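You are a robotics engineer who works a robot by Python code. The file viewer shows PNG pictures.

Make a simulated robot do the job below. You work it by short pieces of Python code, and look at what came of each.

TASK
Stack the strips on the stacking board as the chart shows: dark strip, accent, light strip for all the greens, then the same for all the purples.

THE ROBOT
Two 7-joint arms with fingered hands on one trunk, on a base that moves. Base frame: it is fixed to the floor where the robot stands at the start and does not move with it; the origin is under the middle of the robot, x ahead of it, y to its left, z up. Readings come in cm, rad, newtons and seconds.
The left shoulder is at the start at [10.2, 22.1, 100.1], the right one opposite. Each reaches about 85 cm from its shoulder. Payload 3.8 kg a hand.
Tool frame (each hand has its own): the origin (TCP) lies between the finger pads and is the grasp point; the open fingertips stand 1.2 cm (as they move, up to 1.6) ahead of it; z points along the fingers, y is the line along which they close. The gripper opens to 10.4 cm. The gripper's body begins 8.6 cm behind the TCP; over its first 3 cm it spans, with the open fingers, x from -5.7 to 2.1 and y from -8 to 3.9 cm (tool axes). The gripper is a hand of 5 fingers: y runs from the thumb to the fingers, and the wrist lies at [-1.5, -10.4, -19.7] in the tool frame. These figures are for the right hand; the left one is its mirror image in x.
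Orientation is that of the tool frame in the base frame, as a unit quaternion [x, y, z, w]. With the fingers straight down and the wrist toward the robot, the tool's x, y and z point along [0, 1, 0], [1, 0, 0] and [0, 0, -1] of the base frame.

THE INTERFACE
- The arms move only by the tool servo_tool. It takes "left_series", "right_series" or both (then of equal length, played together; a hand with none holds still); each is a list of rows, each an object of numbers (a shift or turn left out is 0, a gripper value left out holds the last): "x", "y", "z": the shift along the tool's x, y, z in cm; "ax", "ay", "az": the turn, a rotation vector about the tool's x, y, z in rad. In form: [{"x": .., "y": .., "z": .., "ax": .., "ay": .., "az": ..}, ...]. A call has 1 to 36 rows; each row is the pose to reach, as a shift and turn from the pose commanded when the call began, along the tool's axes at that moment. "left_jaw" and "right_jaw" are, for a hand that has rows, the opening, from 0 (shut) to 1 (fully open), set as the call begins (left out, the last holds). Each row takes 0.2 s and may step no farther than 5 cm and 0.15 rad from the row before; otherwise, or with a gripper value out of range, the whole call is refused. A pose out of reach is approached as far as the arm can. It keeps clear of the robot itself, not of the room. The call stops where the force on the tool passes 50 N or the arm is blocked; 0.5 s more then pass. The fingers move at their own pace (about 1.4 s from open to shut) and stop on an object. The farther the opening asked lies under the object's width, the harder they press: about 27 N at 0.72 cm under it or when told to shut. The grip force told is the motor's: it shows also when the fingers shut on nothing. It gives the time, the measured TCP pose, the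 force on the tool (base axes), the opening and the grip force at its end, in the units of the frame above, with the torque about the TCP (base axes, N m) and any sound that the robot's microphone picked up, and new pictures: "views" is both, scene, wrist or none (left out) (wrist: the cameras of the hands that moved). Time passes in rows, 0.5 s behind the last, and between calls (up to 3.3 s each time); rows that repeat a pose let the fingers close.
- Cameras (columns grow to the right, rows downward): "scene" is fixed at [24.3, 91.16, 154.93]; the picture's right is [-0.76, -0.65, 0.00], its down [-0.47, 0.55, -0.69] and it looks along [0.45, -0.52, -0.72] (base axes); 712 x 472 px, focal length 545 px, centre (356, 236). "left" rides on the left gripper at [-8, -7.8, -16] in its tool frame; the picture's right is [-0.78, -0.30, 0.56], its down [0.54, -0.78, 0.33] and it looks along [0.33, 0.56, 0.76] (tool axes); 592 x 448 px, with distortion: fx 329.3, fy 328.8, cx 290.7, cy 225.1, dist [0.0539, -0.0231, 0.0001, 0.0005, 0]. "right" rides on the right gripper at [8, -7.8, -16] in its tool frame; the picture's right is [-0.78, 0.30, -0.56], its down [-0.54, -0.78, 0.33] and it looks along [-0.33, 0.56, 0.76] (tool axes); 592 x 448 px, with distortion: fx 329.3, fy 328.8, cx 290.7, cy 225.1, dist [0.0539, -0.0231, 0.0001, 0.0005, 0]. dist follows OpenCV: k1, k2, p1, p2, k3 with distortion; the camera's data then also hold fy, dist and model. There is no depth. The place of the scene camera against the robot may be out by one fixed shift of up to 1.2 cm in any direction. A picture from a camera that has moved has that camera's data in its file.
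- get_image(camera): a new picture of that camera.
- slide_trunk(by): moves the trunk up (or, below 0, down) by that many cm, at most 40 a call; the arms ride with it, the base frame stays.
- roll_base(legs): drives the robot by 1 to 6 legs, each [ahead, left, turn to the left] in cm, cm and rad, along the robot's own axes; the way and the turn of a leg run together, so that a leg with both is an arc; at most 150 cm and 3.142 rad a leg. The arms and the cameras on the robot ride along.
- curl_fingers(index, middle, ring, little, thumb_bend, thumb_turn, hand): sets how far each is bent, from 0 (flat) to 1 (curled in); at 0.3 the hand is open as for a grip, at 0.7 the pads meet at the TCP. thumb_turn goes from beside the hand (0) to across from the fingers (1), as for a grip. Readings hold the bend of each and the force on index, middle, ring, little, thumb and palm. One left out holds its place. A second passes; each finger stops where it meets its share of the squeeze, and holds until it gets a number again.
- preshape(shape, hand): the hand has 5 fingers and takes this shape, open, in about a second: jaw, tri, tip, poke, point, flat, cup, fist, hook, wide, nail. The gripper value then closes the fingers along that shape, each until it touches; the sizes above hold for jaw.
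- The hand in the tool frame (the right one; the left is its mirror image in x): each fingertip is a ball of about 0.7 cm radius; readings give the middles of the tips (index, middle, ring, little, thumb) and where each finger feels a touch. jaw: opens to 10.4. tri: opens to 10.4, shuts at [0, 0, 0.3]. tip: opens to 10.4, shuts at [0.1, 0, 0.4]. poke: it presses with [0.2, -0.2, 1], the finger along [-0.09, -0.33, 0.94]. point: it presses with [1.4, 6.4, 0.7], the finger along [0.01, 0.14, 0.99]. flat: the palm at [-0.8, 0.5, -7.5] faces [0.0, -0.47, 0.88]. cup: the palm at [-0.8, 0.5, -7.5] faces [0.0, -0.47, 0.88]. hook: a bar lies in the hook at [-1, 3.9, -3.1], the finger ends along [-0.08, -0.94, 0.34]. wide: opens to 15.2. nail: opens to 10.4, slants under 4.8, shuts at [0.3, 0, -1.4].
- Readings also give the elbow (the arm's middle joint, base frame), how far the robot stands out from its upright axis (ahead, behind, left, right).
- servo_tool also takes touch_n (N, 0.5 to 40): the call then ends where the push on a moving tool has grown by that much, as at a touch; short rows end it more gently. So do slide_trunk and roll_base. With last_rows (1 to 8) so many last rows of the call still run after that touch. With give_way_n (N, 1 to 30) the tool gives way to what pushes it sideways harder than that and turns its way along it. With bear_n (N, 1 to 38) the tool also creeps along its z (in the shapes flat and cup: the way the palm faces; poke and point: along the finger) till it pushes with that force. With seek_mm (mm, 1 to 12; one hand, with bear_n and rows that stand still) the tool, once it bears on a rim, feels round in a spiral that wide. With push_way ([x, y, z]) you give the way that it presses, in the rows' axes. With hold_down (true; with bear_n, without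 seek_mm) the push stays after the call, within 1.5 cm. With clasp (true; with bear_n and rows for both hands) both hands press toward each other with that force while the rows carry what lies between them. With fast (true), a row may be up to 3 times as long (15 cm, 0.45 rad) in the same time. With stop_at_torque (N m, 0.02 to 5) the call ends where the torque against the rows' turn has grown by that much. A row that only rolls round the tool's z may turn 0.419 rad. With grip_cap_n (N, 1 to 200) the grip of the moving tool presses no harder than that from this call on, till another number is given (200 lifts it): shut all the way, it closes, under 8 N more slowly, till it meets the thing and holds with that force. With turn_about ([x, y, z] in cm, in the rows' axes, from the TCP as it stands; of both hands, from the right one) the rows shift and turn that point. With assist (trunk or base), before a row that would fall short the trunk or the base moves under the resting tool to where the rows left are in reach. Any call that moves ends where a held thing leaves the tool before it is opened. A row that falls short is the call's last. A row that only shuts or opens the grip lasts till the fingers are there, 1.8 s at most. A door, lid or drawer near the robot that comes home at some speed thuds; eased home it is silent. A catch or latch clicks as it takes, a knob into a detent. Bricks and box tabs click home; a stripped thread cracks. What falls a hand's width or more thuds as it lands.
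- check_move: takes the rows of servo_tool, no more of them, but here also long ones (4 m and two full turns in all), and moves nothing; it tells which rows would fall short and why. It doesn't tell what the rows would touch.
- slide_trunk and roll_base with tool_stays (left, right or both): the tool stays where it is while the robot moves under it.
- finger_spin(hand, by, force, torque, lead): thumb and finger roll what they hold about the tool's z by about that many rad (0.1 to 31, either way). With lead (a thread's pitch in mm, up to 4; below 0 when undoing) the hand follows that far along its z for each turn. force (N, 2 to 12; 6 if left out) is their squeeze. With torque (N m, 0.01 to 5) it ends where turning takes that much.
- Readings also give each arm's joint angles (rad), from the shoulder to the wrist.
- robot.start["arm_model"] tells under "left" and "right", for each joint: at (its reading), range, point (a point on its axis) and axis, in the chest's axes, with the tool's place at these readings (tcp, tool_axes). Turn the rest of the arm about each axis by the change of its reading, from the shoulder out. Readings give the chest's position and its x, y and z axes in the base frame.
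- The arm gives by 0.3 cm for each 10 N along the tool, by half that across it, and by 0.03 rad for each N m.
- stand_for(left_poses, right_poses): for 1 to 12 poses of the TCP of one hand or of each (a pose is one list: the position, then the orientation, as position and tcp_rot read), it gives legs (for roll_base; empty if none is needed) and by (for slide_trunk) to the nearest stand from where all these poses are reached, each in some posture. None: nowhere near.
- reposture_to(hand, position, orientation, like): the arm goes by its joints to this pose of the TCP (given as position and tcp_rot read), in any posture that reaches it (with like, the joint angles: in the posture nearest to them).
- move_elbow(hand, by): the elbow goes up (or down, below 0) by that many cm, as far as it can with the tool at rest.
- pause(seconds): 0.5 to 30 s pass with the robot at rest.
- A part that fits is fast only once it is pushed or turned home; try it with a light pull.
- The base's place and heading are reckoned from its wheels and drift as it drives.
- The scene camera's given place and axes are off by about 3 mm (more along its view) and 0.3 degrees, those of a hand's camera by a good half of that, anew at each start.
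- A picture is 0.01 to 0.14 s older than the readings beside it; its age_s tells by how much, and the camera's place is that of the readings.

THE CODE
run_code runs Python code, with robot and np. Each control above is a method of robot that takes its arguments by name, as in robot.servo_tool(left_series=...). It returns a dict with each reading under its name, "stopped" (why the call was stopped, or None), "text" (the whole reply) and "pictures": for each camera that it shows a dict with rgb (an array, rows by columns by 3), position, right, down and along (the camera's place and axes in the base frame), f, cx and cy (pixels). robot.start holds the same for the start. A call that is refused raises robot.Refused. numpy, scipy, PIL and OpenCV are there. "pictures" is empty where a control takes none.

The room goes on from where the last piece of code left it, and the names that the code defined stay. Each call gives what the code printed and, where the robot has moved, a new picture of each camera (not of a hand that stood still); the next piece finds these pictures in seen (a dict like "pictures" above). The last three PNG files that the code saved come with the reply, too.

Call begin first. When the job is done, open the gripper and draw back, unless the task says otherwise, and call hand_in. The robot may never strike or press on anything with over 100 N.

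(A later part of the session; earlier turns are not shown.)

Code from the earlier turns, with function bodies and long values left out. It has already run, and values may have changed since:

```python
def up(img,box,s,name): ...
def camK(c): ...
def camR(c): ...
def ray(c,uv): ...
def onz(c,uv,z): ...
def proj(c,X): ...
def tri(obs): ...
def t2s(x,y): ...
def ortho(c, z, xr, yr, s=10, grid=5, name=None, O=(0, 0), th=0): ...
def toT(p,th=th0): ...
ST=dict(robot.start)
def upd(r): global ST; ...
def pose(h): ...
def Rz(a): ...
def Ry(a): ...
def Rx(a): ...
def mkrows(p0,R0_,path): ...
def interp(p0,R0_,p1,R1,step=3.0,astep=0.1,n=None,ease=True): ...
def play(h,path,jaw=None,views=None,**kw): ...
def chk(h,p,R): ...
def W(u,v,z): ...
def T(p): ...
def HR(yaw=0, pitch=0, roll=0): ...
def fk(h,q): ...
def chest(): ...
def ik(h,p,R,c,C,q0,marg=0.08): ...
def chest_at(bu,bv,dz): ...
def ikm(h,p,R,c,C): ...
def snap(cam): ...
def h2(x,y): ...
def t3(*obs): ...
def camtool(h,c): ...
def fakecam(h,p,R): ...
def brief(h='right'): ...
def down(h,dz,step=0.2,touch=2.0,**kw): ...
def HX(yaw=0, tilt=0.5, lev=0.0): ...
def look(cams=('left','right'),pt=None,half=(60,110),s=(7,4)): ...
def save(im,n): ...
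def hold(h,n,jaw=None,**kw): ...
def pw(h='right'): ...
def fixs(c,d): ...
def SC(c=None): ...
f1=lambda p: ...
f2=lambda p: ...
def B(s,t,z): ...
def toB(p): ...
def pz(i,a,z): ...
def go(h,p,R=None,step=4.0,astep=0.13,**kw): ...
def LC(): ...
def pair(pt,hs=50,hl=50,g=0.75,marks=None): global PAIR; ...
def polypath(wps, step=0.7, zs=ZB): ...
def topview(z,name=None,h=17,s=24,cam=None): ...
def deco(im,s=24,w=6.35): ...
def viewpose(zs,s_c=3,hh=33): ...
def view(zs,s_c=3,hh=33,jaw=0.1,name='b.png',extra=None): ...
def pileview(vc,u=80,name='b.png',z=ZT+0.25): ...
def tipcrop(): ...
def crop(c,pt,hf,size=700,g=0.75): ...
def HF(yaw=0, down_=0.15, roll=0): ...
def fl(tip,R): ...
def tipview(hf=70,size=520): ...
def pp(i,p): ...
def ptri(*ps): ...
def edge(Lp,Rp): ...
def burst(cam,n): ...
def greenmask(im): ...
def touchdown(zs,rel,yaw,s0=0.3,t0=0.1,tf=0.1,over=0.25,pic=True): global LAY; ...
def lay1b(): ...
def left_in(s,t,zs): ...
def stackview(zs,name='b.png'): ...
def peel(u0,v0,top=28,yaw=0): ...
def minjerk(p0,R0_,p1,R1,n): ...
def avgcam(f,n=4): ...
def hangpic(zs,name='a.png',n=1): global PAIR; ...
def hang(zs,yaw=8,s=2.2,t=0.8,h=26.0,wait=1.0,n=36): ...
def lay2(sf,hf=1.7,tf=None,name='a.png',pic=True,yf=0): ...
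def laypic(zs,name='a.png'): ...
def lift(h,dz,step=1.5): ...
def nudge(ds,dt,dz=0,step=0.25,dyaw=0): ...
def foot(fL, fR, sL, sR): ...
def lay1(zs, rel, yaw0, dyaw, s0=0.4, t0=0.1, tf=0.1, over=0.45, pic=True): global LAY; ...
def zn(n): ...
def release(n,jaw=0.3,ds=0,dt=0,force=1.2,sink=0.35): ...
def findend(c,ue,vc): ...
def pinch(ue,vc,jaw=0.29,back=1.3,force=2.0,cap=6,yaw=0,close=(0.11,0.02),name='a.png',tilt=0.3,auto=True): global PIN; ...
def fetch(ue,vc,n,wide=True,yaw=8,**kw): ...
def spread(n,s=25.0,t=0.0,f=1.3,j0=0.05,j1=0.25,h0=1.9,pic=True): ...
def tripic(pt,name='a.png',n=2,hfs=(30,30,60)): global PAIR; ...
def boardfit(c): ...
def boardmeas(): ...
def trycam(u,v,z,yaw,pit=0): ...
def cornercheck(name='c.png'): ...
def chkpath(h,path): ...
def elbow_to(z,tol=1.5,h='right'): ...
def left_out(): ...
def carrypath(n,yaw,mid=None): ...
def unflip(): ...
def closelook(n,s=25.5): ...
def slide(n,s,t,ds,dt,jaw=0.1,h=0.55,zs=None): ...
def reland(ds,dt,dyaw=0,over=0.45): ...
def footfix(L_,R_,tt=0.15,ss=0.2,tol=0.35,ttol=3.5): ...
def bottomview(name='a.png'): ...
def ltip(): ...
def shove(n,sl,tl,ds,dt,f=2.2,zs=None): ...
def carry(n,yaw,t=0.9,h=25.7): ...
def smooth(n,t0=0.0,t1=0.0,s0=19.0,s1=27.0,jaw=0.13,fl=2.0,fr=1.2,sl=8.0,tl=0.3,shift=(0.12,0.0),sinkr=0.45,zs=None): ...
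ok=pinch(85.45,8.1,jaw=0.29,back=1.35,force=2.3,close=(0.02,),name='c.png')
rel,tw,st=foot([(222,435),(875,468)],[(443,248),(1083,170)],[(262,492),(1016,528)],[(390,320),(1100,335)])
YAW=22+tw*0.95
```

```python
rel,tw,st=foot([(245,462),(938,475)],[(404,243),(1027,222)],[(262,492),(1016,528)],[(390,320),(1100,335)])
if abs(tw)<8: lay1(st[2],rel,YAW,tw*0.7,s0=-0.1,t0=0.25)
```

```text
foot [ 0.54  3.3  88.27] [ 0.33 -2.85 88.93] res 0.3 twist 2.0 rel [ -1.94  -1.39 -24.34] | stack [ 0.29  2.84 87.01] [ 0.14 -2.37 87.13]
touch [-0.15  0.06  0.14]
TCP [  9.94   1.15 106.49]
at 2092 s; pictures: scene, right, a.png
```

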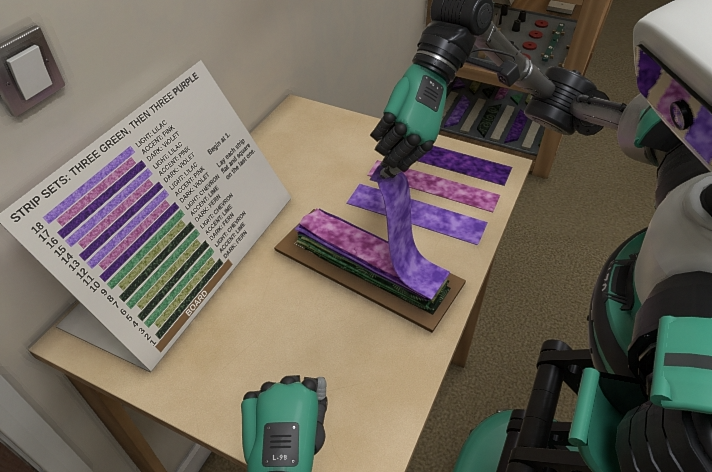

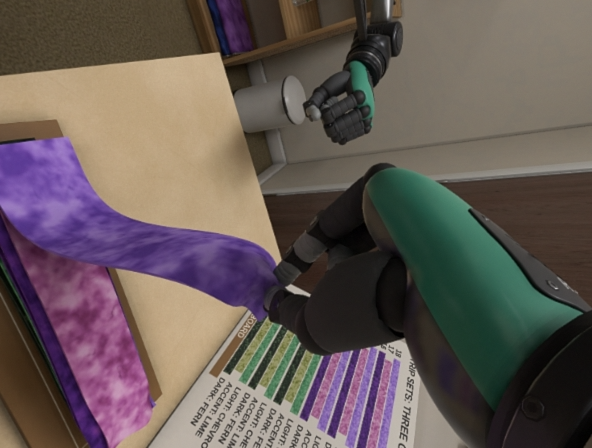

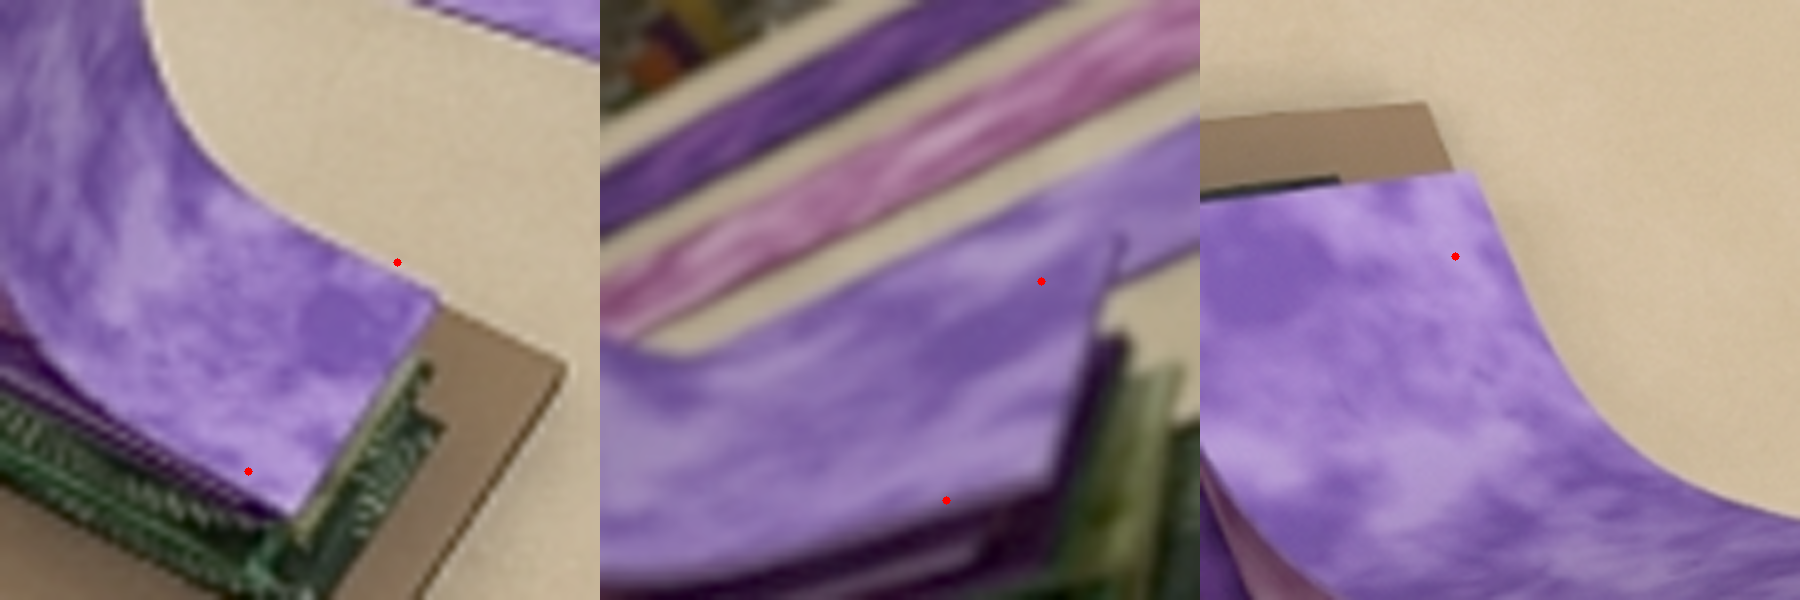

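```python
a=ptri((293,517),(1053,477),None)[0];b=ptri((440,297),(1125,233),None)[0];m=(a+b)/2;print(a,b,m)
if abs(m[1]-0.2)<0.55:
    lay2(24.7,hf=3.1,tf=0.2);print(ST['right_joint angles'],T(ST['right_elbow']))
else: reland(0.3,(0.2-m[1])*0.8)
```

```text
[-0.67  3.71 87.09] [-0.67 -2.51 87.49] [-0.67  0.6  87.29]
TCP [24.54  0.3  90.23]
[1.025, 0.555, -0.689, 1.614, 1.218, -1.29, -0.885] [51.77 -3.61 98.29]
at 2099 s; pictures: scene, right, a.png
```

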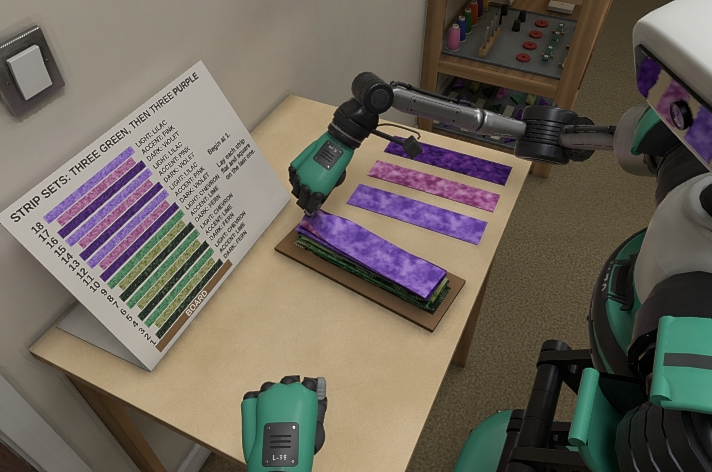

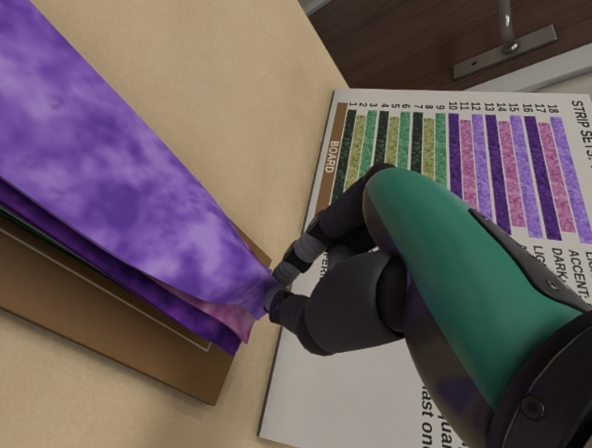

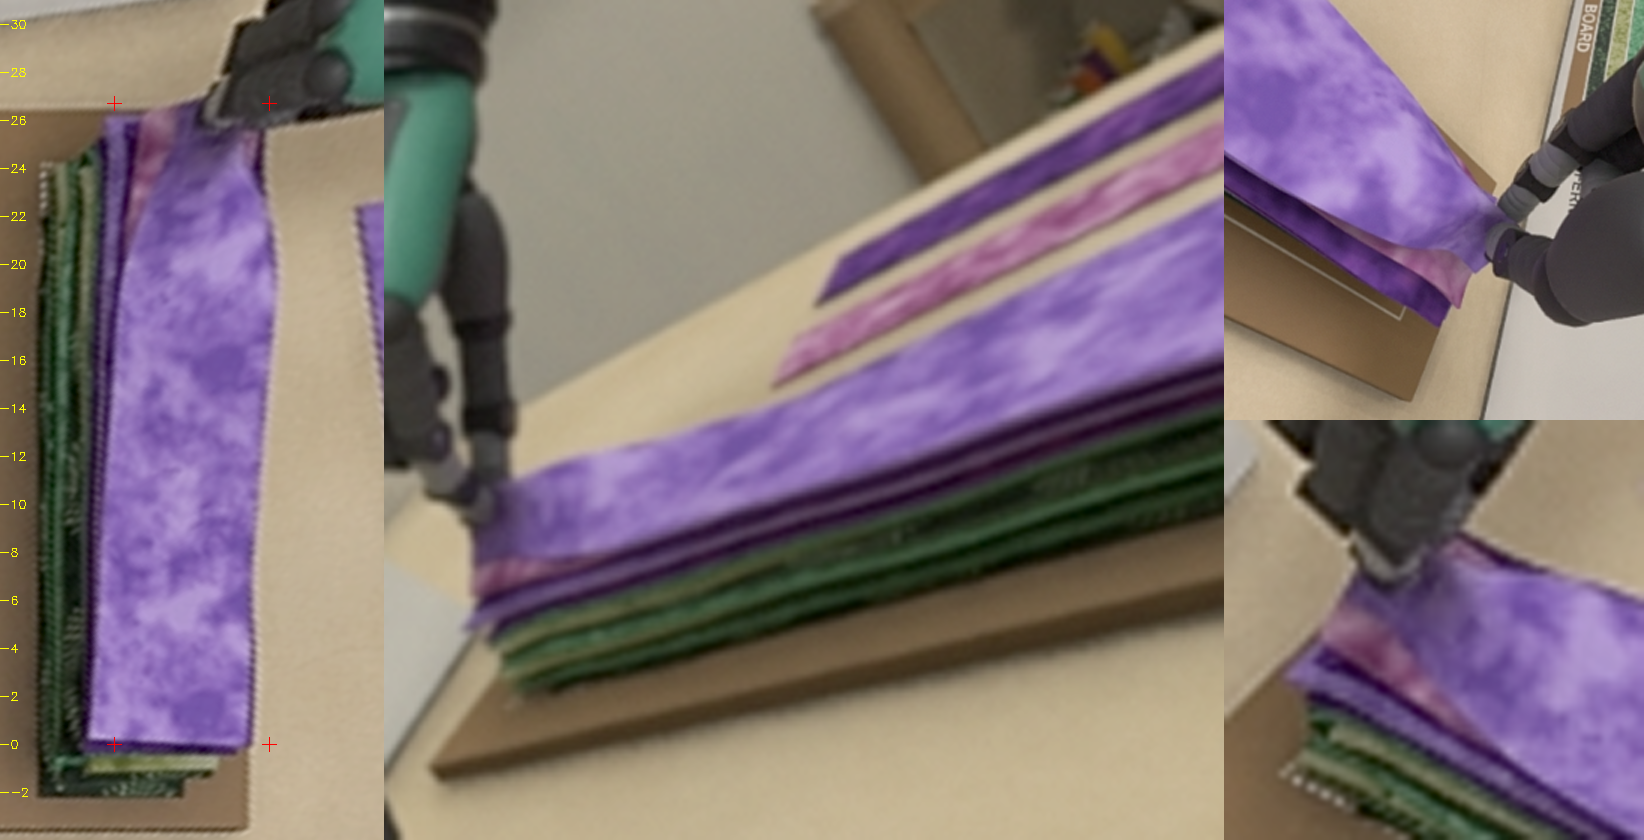

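```python
release(15,ds=0.05,dt=-0.15,sink=0.25);N=15
```

```text
right pos [83.88 23.23 88.56] F [0.0, 0.6, 0.7] w 0.57 gf 5.6 ff [0.0, 0.1, 0.1, 0.0, 0.0, 0.0] tips [0.17, 0.7, 0.35] [0.01, -0.8, 0.18] t 2102.1
right pos [83.91 23.1  88.41] F [-0.1, -0.5, -0.7] w 3.12 gf 0.0 ff [0.0, 0.0, 0.1, 0.1, 0.1, 0.1] tips [0.0, 2.26, 0.43] [0.01, -2.44, 0.33] t 2104.1
at 2111 s; pictures: scene, right, b.png
```

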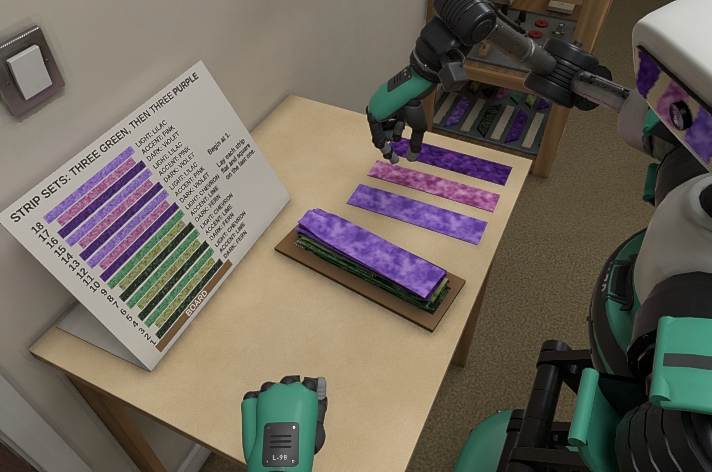

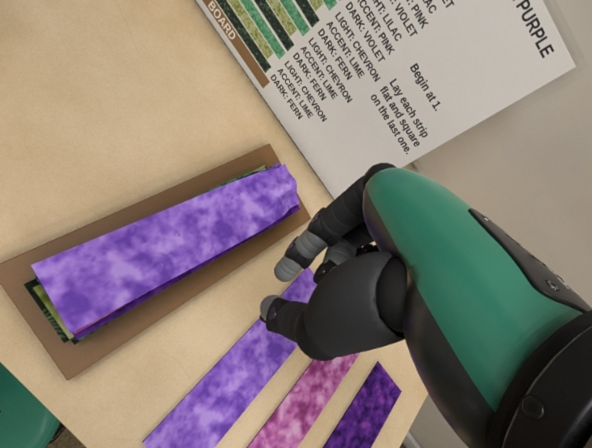

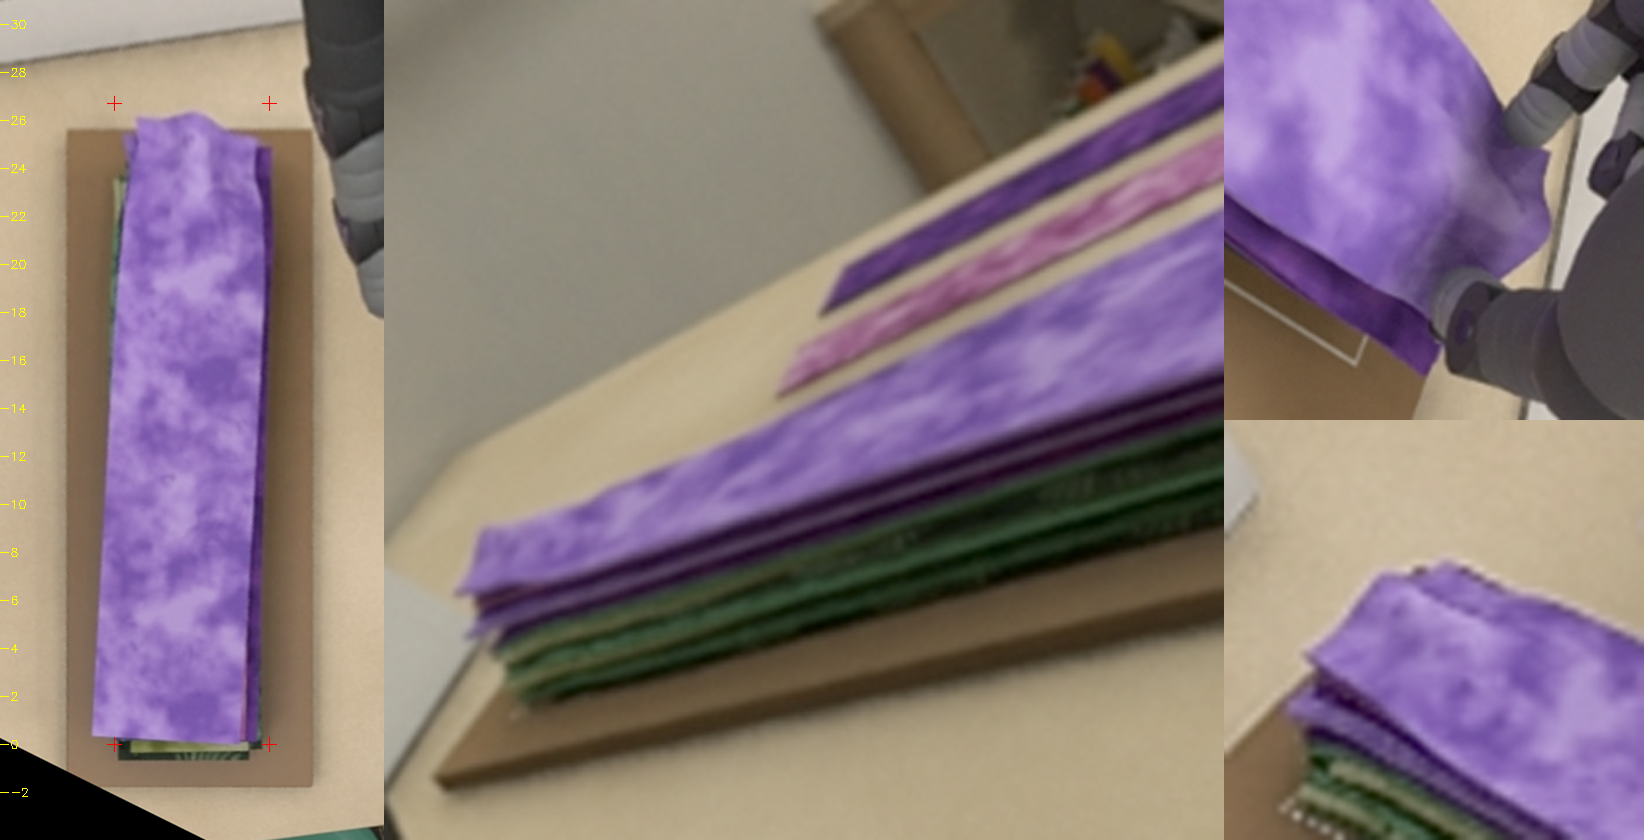

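```python
slide(15,3.5,0.9,-0.1,-0.75,h=0.6,zs=87.6)
stackview(87.7)
```

```text
[ 3.34  1.04 88.25] [0.0, -0.4, 2.6]
[ 3.43  0.22 88.15] [-1.1, 0.7, -0.1]
at 2127 s; pictures: scene, right, b.png
```

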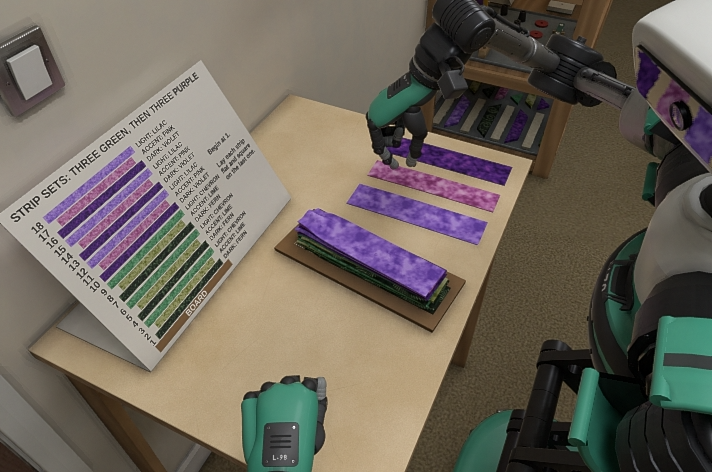

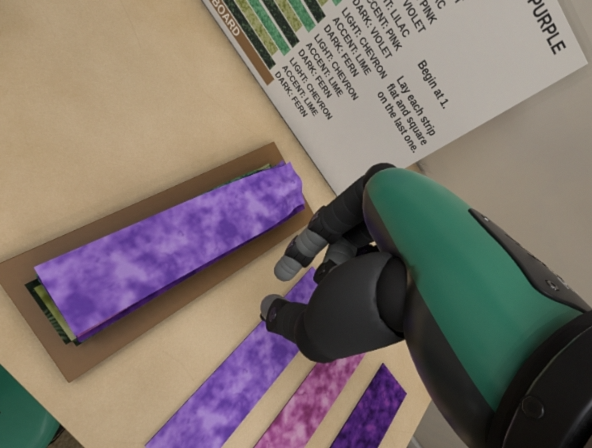

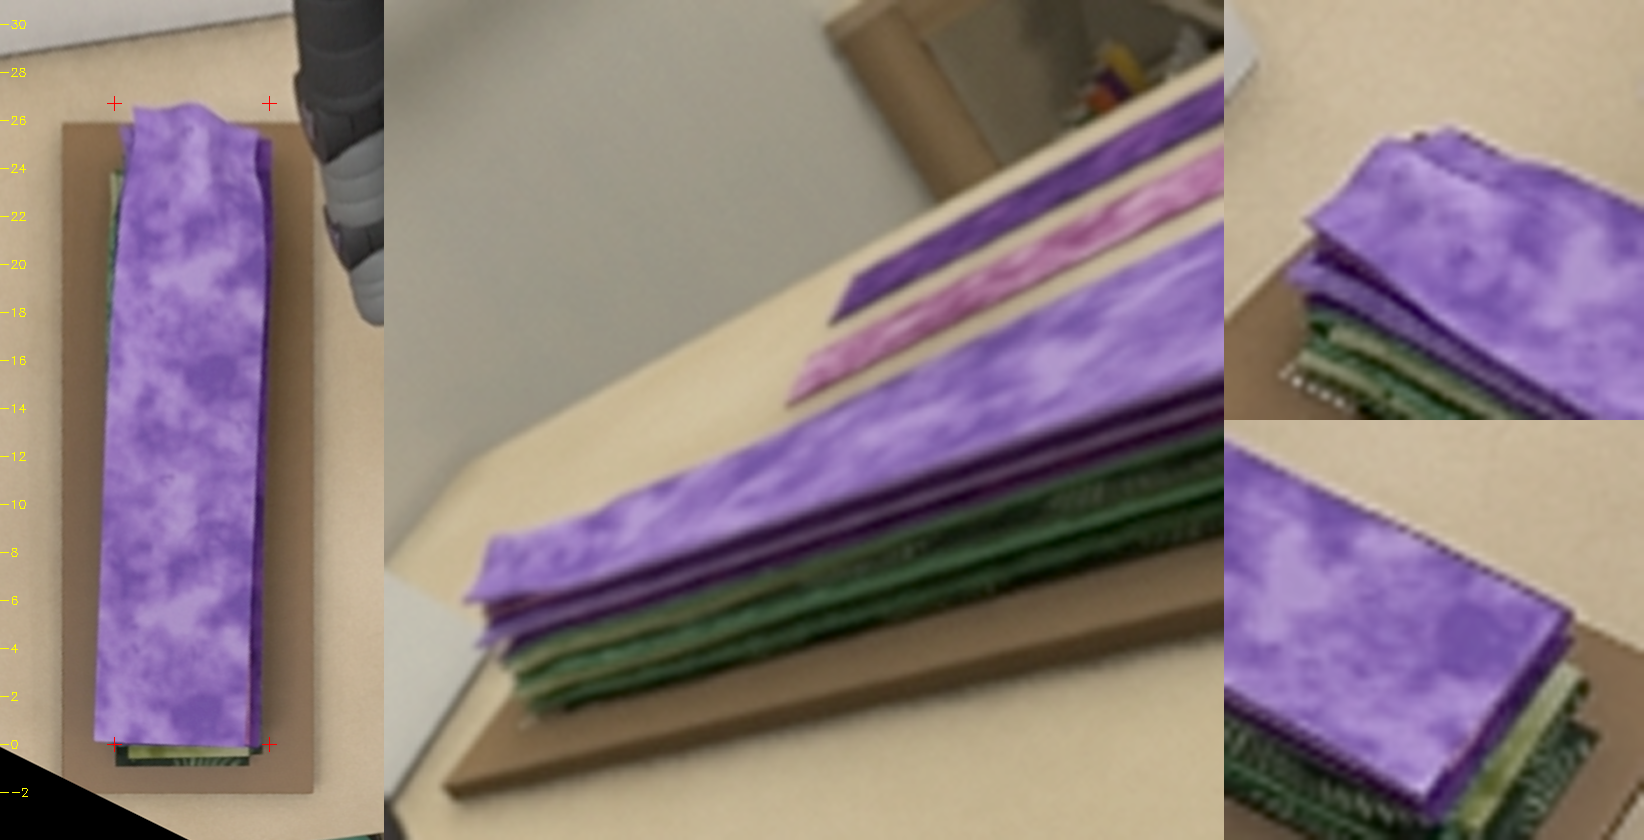

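```python
slide(15,3.5,0.9,0.0,-0.7,h=0.3,zs=87.6)
smooth(15,t0=0.0,t1=0.0,s0=18.5,s1=27.2,tl=0.25,zs=zn(15)-0.35,sinkr=0.4,fr=1.2,shift=(0.3,-0.1))
```

```text
[ 3.52  0.88 87.99] [-1.2, -0.5, 1.8]
[ 3.39  0.36 87.89] [0.0, 0.9, 2.4]
left tip [ 8.05  0.2  87.89] [ 8.08  0.16 87.57] [1.2, -0.2, 1.0]
right [27.25  0.08 87.75] [0.3, 0.8, 0.3] left [ 7.72  0.17 87.36] [1.1, 0.0, 2.3] elbow [ 52.33  -5.1  100.85]
at 2177 s; pictures: scene, right, b.png
```

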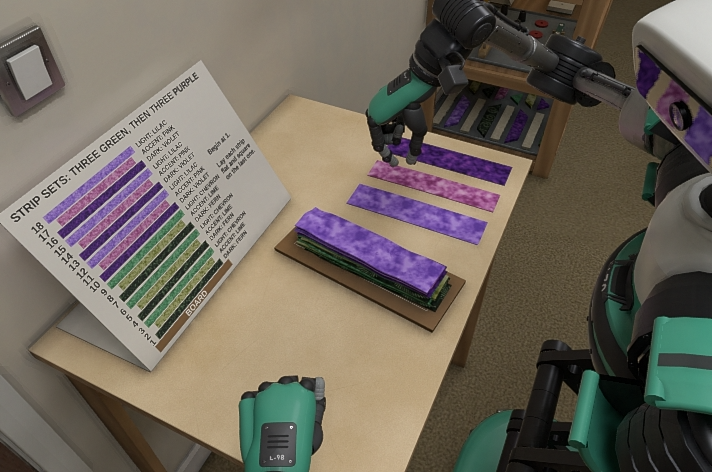

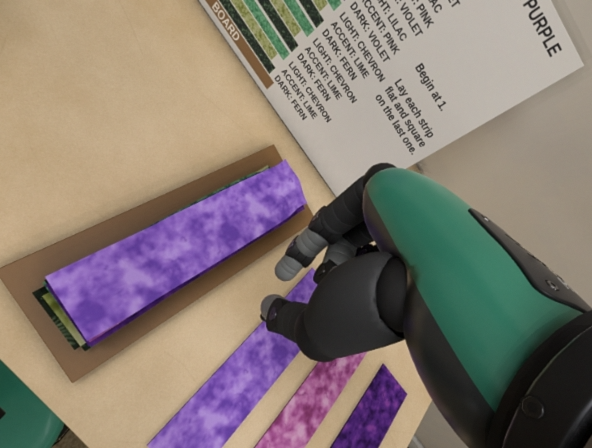

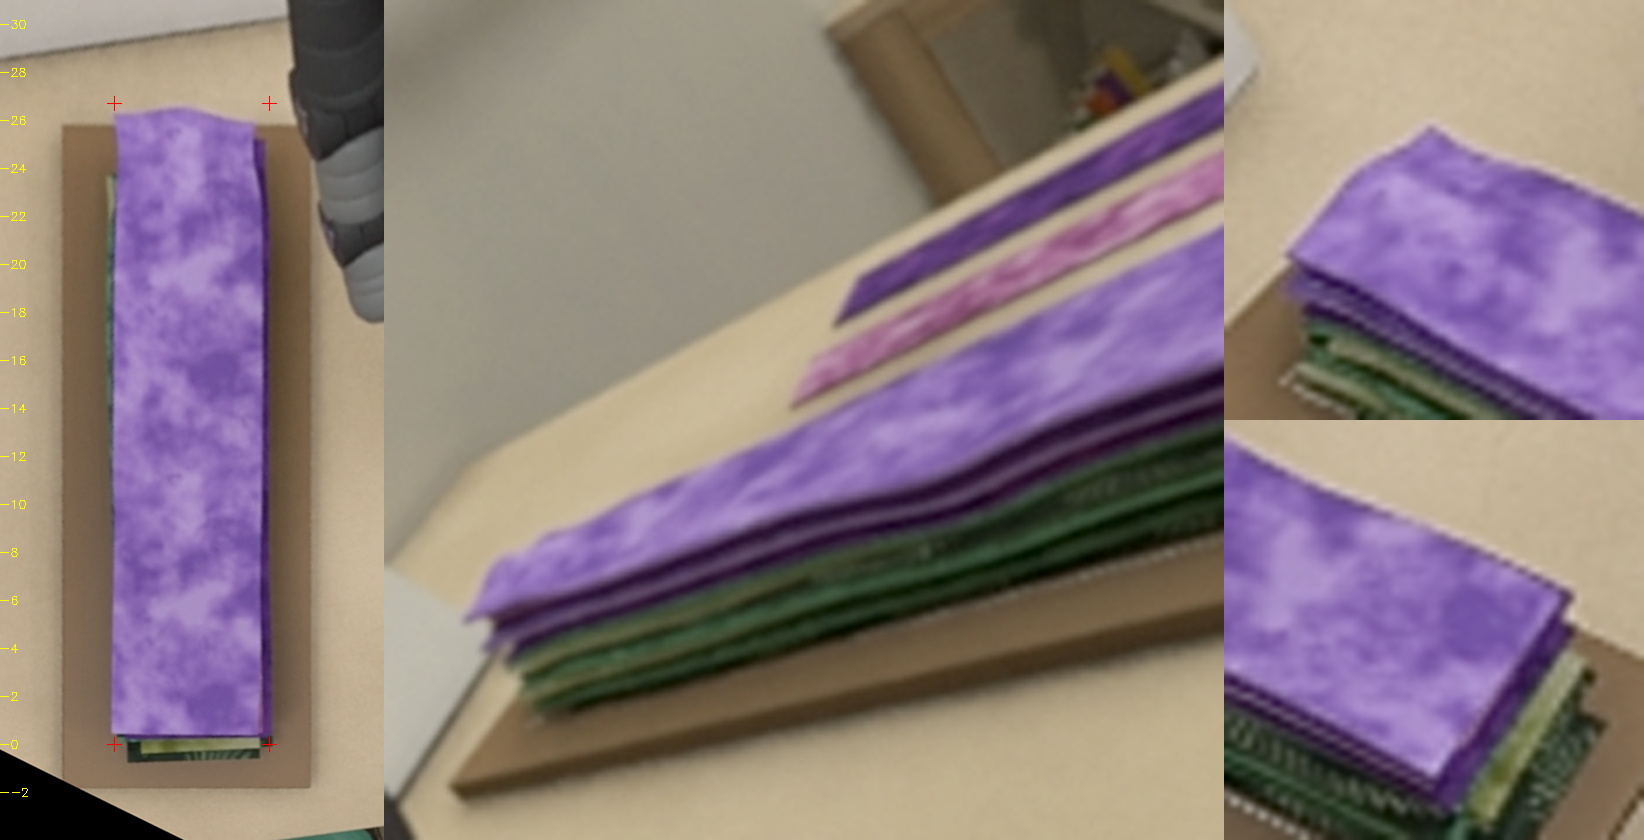

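```python
go('right',W(76,2,98),HX(0,0.3,0.025));elbow_to(103,2.0)
ok=pinch(82.95,-9.5,jaw=0.29,back=1.35,force=2.3,close=(0.02,),name='c.png');print(ok,T(ST['right_elbow']),ST['right_joint angles'])
if ok: carry(15,26,t=1.3,h=25.2)
```

```text
elbow [ 42.2 -14.6 103.3] [0.871, 1.065, -0.321, 1.695, 1.766, -1.552, -1.25]
end 83.05 -9.38 width 6.35
STOPPED: stopped in row 13 (right hand): the force on the tool changed by as much as was asked; the commanded pose now lies on the row's line, as far along as the tool got
right pos [81.98 -9.15 83.39] F [0.5, -1.2, 2.9] w 0.33 gf 5.9 ff [0.0, 0.1, 0.0, 0.0, 0.0, 0.0] tips [0.06, 0.7, 0.4] [-0.03, -0.98, 0.27] t 2190.5
right pos [81.02 -9.14 87.72] F [0.0, -0.4, 0.0] w 0.0 gf 0.3 ff [0.0, 0.0, 0.0, 0.0, 0.0, 0.0] tips [0.09, 0.81, 0.5] [-0.03, -0.98, 0.27] t 2192.7
True [ 39.94 -14.06 100.47] [0.639, 1.021, -0.188, 1.34, 1.758, -1.367, -1.88]
right pos [81.02 -9.13 87.68] F [-0.8, -0.7, -0.1] w 0.0 gf 3.5 ff [0.0, 0.0, 0.0, 0.1, 0.1, 0.0] tips [0.23, 0.79, 0.56] [0.0, -0.84, 0.27] t 2194.2
right pos [ 60.85  -9.29 110.5 ] F [0.2, -0.6, -0.9] w 0.0 gf 3.5 ff [0.0, 0.0, 0.0, 0.0, 0.1, 0.0] tips [0.23, 0.79, 0.56] [0.0, -0.84, 0.27] t 2201.0
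after peel [-0.131, 1.225, 1.063, 1.894, 2.107, -1.792, -1.375] [ 29.3  -17.85 105.11]
elbow [ 34.2 -15.9 101.7] [0.321, 1.077, 0.787, 1.897, 1.958, -1.977, -1.281]
mid [0.168, 1.51, 0.539, 2.133, 2.143, -1.307, -1.11] [ 32.68 -18.7  112.68]
elbow [ 35.1 -18.1 109.3] [0.597, 1.379, 0.176, 2.128, 2.046, -1.424, -1.042]
elbow [ 37.8 -17.  105.9] [0.702, 1.211, 0.154, 2.128, 1.941, -1.564, -0.977]
elbow [ 41.5 -14.  101.9] [0.777, 0.979, 0.185, 2.128, 1.798, -1.765, -0.92]
every row is in reach
TCP [  2.57   1.25 113.28]
hang [1.328, 0.644, -0.478, 2.215, 1.723, -1.621, -0.62] [ 53.55  -6.35 105.97]
at 2222 s; pictures: scene, right, c.png, a.png
```

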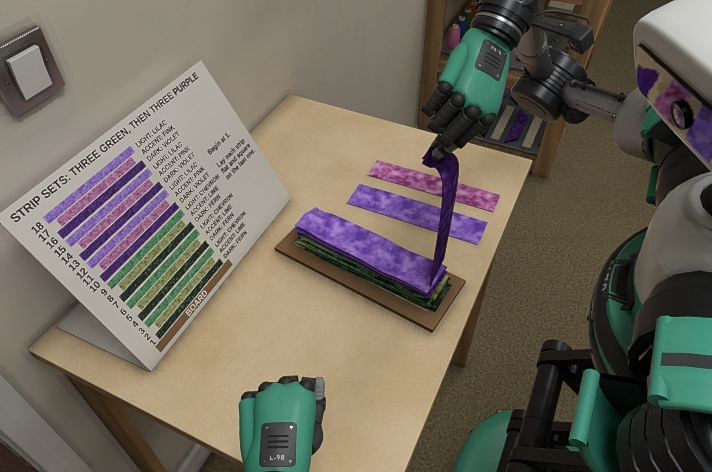

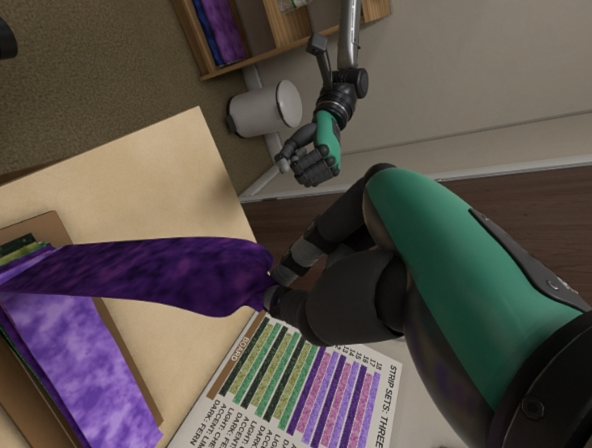

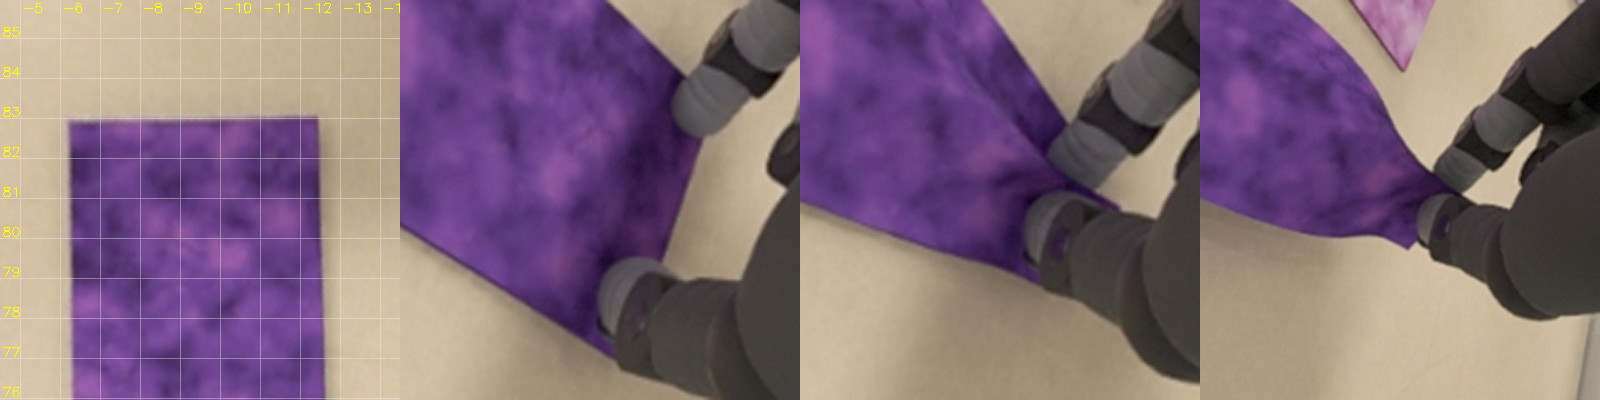

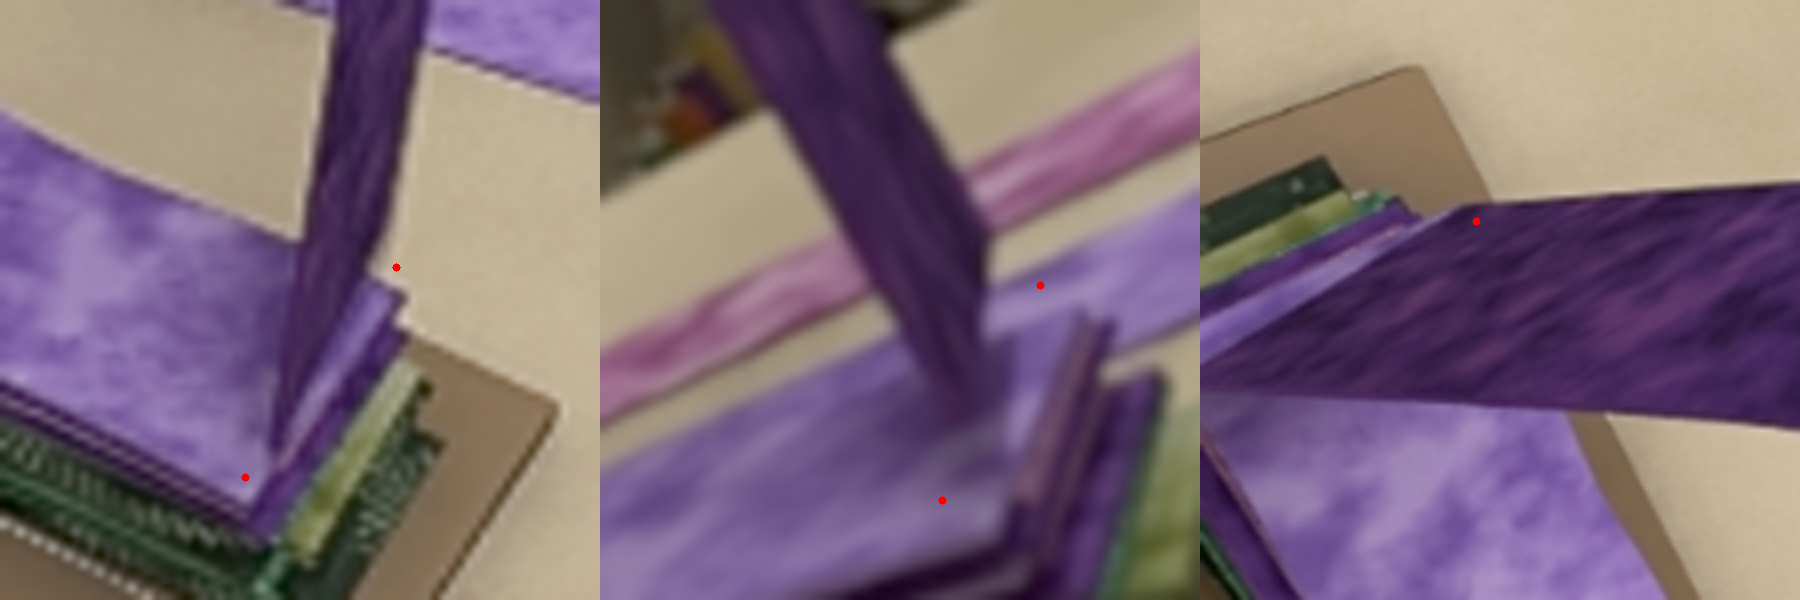

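```python
rel,tw,st=foot([(275,455),(958,428)],[(390,228),(990,232)],[(250,508),(1003,533)],[(388,290),(1083,308)])
brief();save(tipview(90,500),'c.png')
if abs(tw)<12: lay1(st[2],rel,26,tw*0.9,s0=0.0,t0=0.0)
```

```text
foot [ 0.14  2.99 88.93] [ 0.84 -3.21 89.2 ] res 0.4 twist -6.4 rel [ -2.08  -1.36 -24.22] | stack [ 0.29  3.28 87.46] [ 0.44 -3.05 87.65]
right pos [ 62.3   27.45 113.28] F [0.2, 0.2, 0.0] w 0.0 gf 4.2 ff [0.1, 0.1, 0.0, 0.1, 0.1, 0.0] tips [0.02, 0.69, 0.52] [0.0, -0.84, 0.27] t 2220.9
touch [ 0.08 -0.02  0.12]
TCP [ 10.22   0.94 106.81]
at 2234 s; pictures: scene, right, c.png, a.png
```

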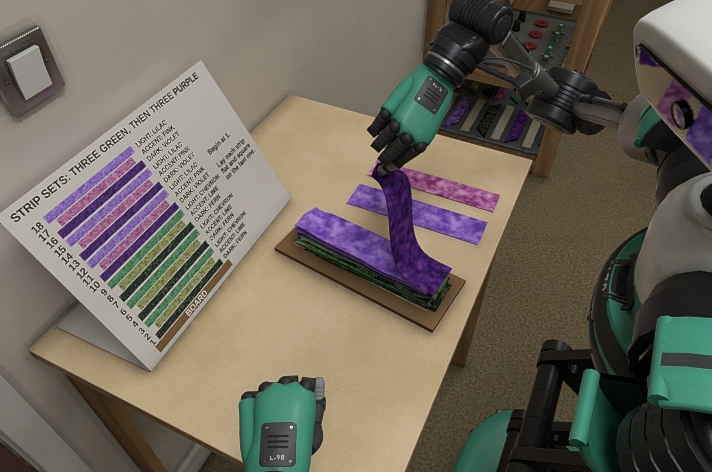

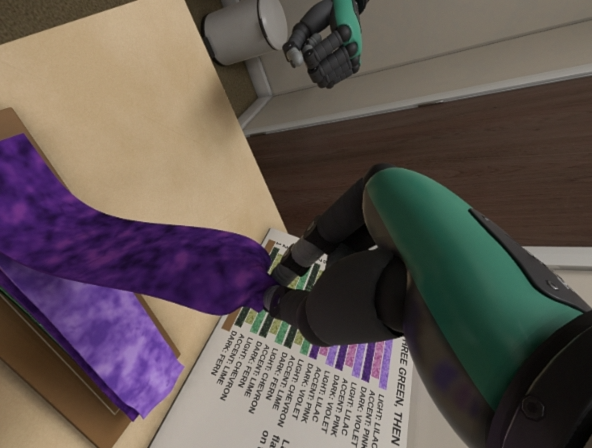

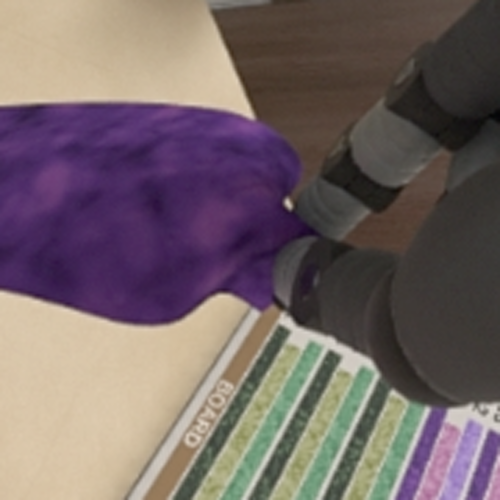

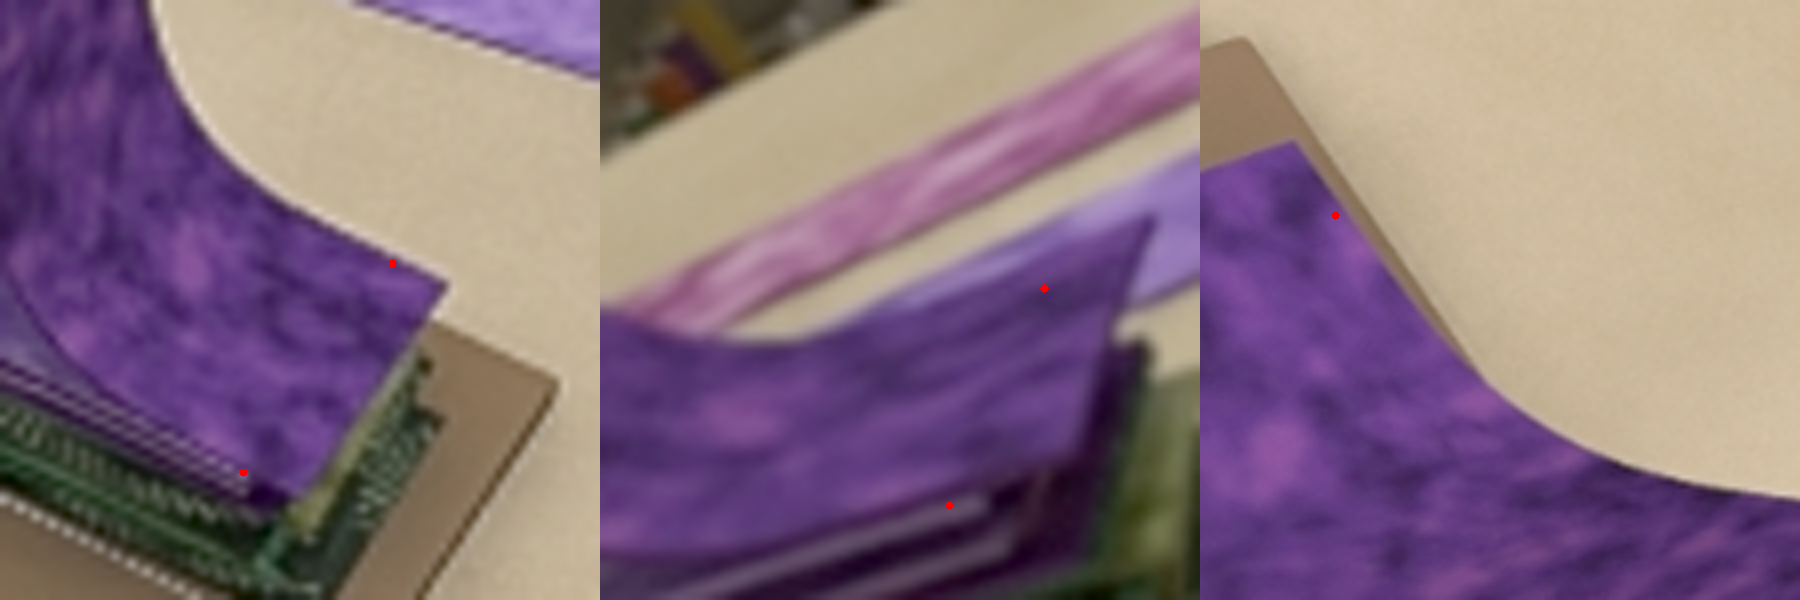

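```python
a=ptri((298,502),(1072,452),None)[0];b=ptri((450,286),(1158,214),None)[0];m=(a+b)/2;print(a,b,m)
if abs(m[1]-0.0)<0.55:
    lay2(24.8,hf=2.8,tf=0.15);print(ST['right_joint angles'],T(ST['right_elbow']))
else: reland(0.3,(0.0-m[1])*0.8)
```

```text
[-0.78  3.35 87.72] [-0.89 -2.94 88.01] [-0.83  0.2  87.86]
TCP [24.79  0.17 90.46]
[1.044, 0.555, -0.7, 1.592, 1.236, -1.286, -0.892] [51.8  -3.24 98.44]
at 2242 s; pictures: scene, right, a.png
```

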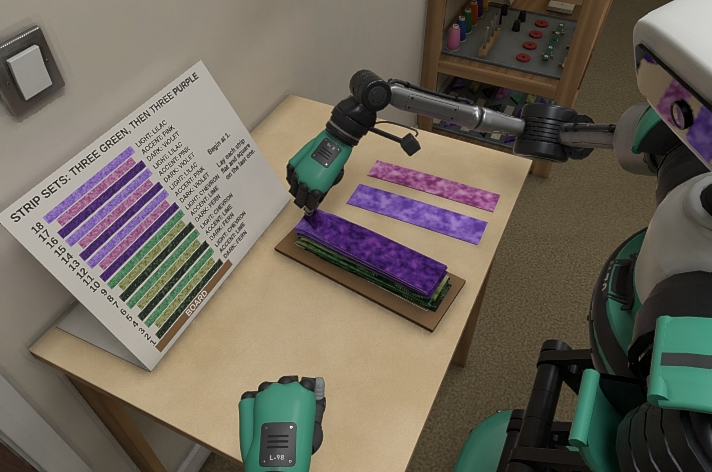

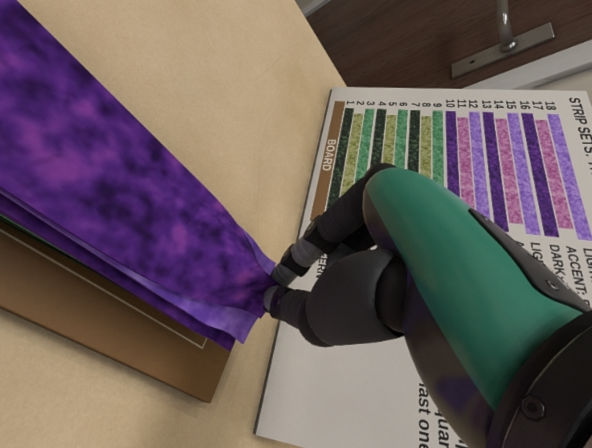

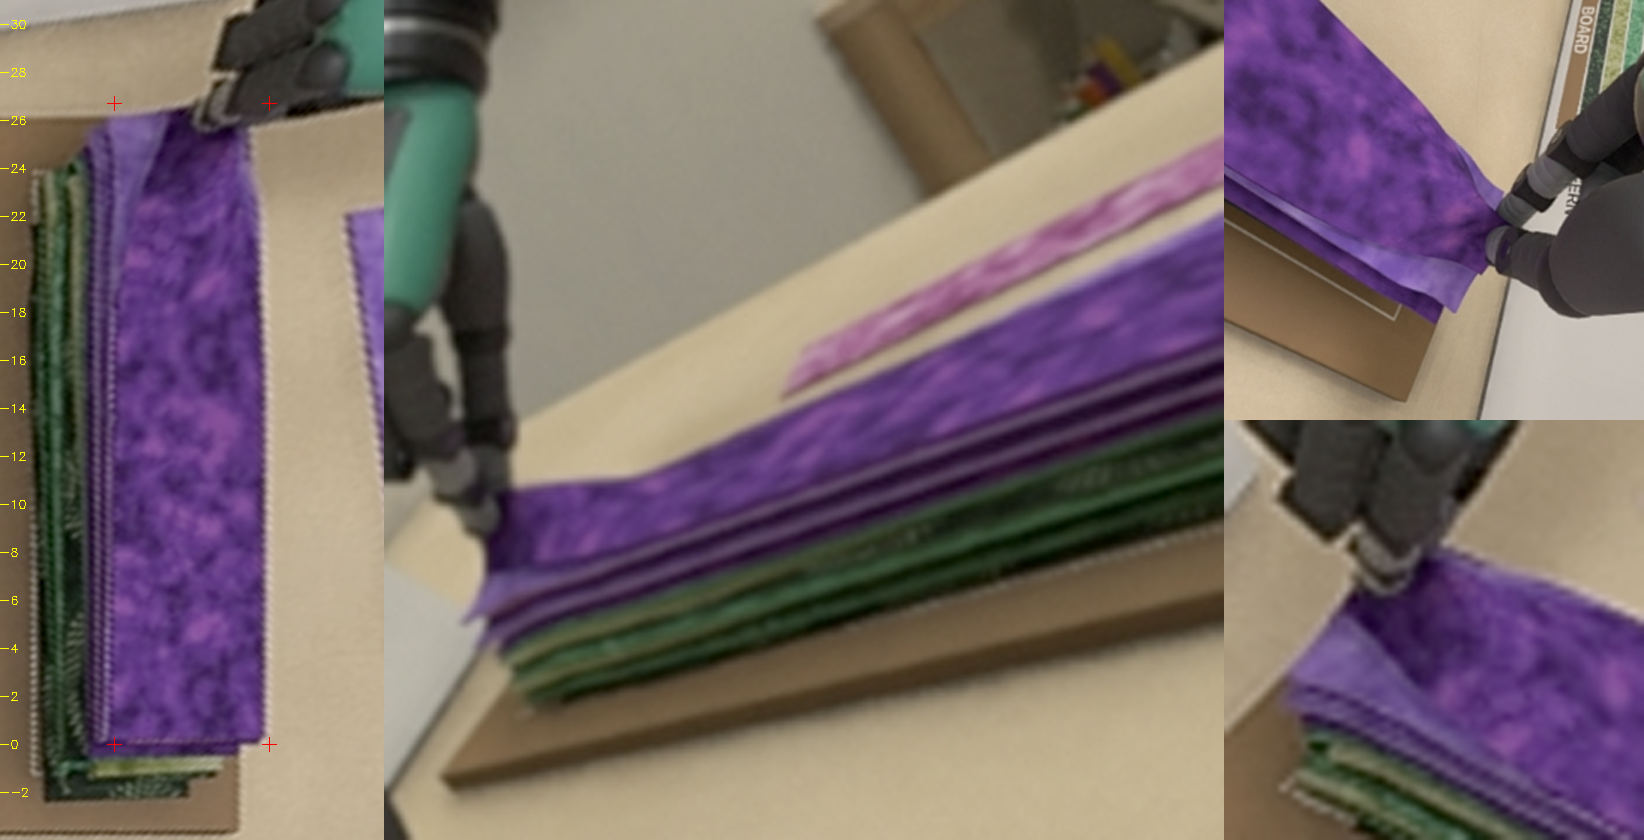

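```python
release(16,ds=0.05,dt=0.0,sink=0.2);N=16
```

```text
right pos [84.18 23.32 89.06] F [-0.6, -0.5, 1.2] w 0.0 gf 4.3 ff [0.0, 0.1, 0.0, 0.0, 0.0, 0.0] tips [0.19, 0.75, 0.48] [0.0, -0.84, 0.27] t 2244.2
right pos [84.15 23.25 88.75] F [0.1, 0.4, -0.7] w 3.21 gf 0.1 ff [0.0, 0.0, 0.0, 0.0, 0.0, 0.0] tips [0.16, 2.28, 0.43] [-0.04, -2.39, 0.29] t 2246.6
at 2253 s; pictures: scene, right, b.png
```

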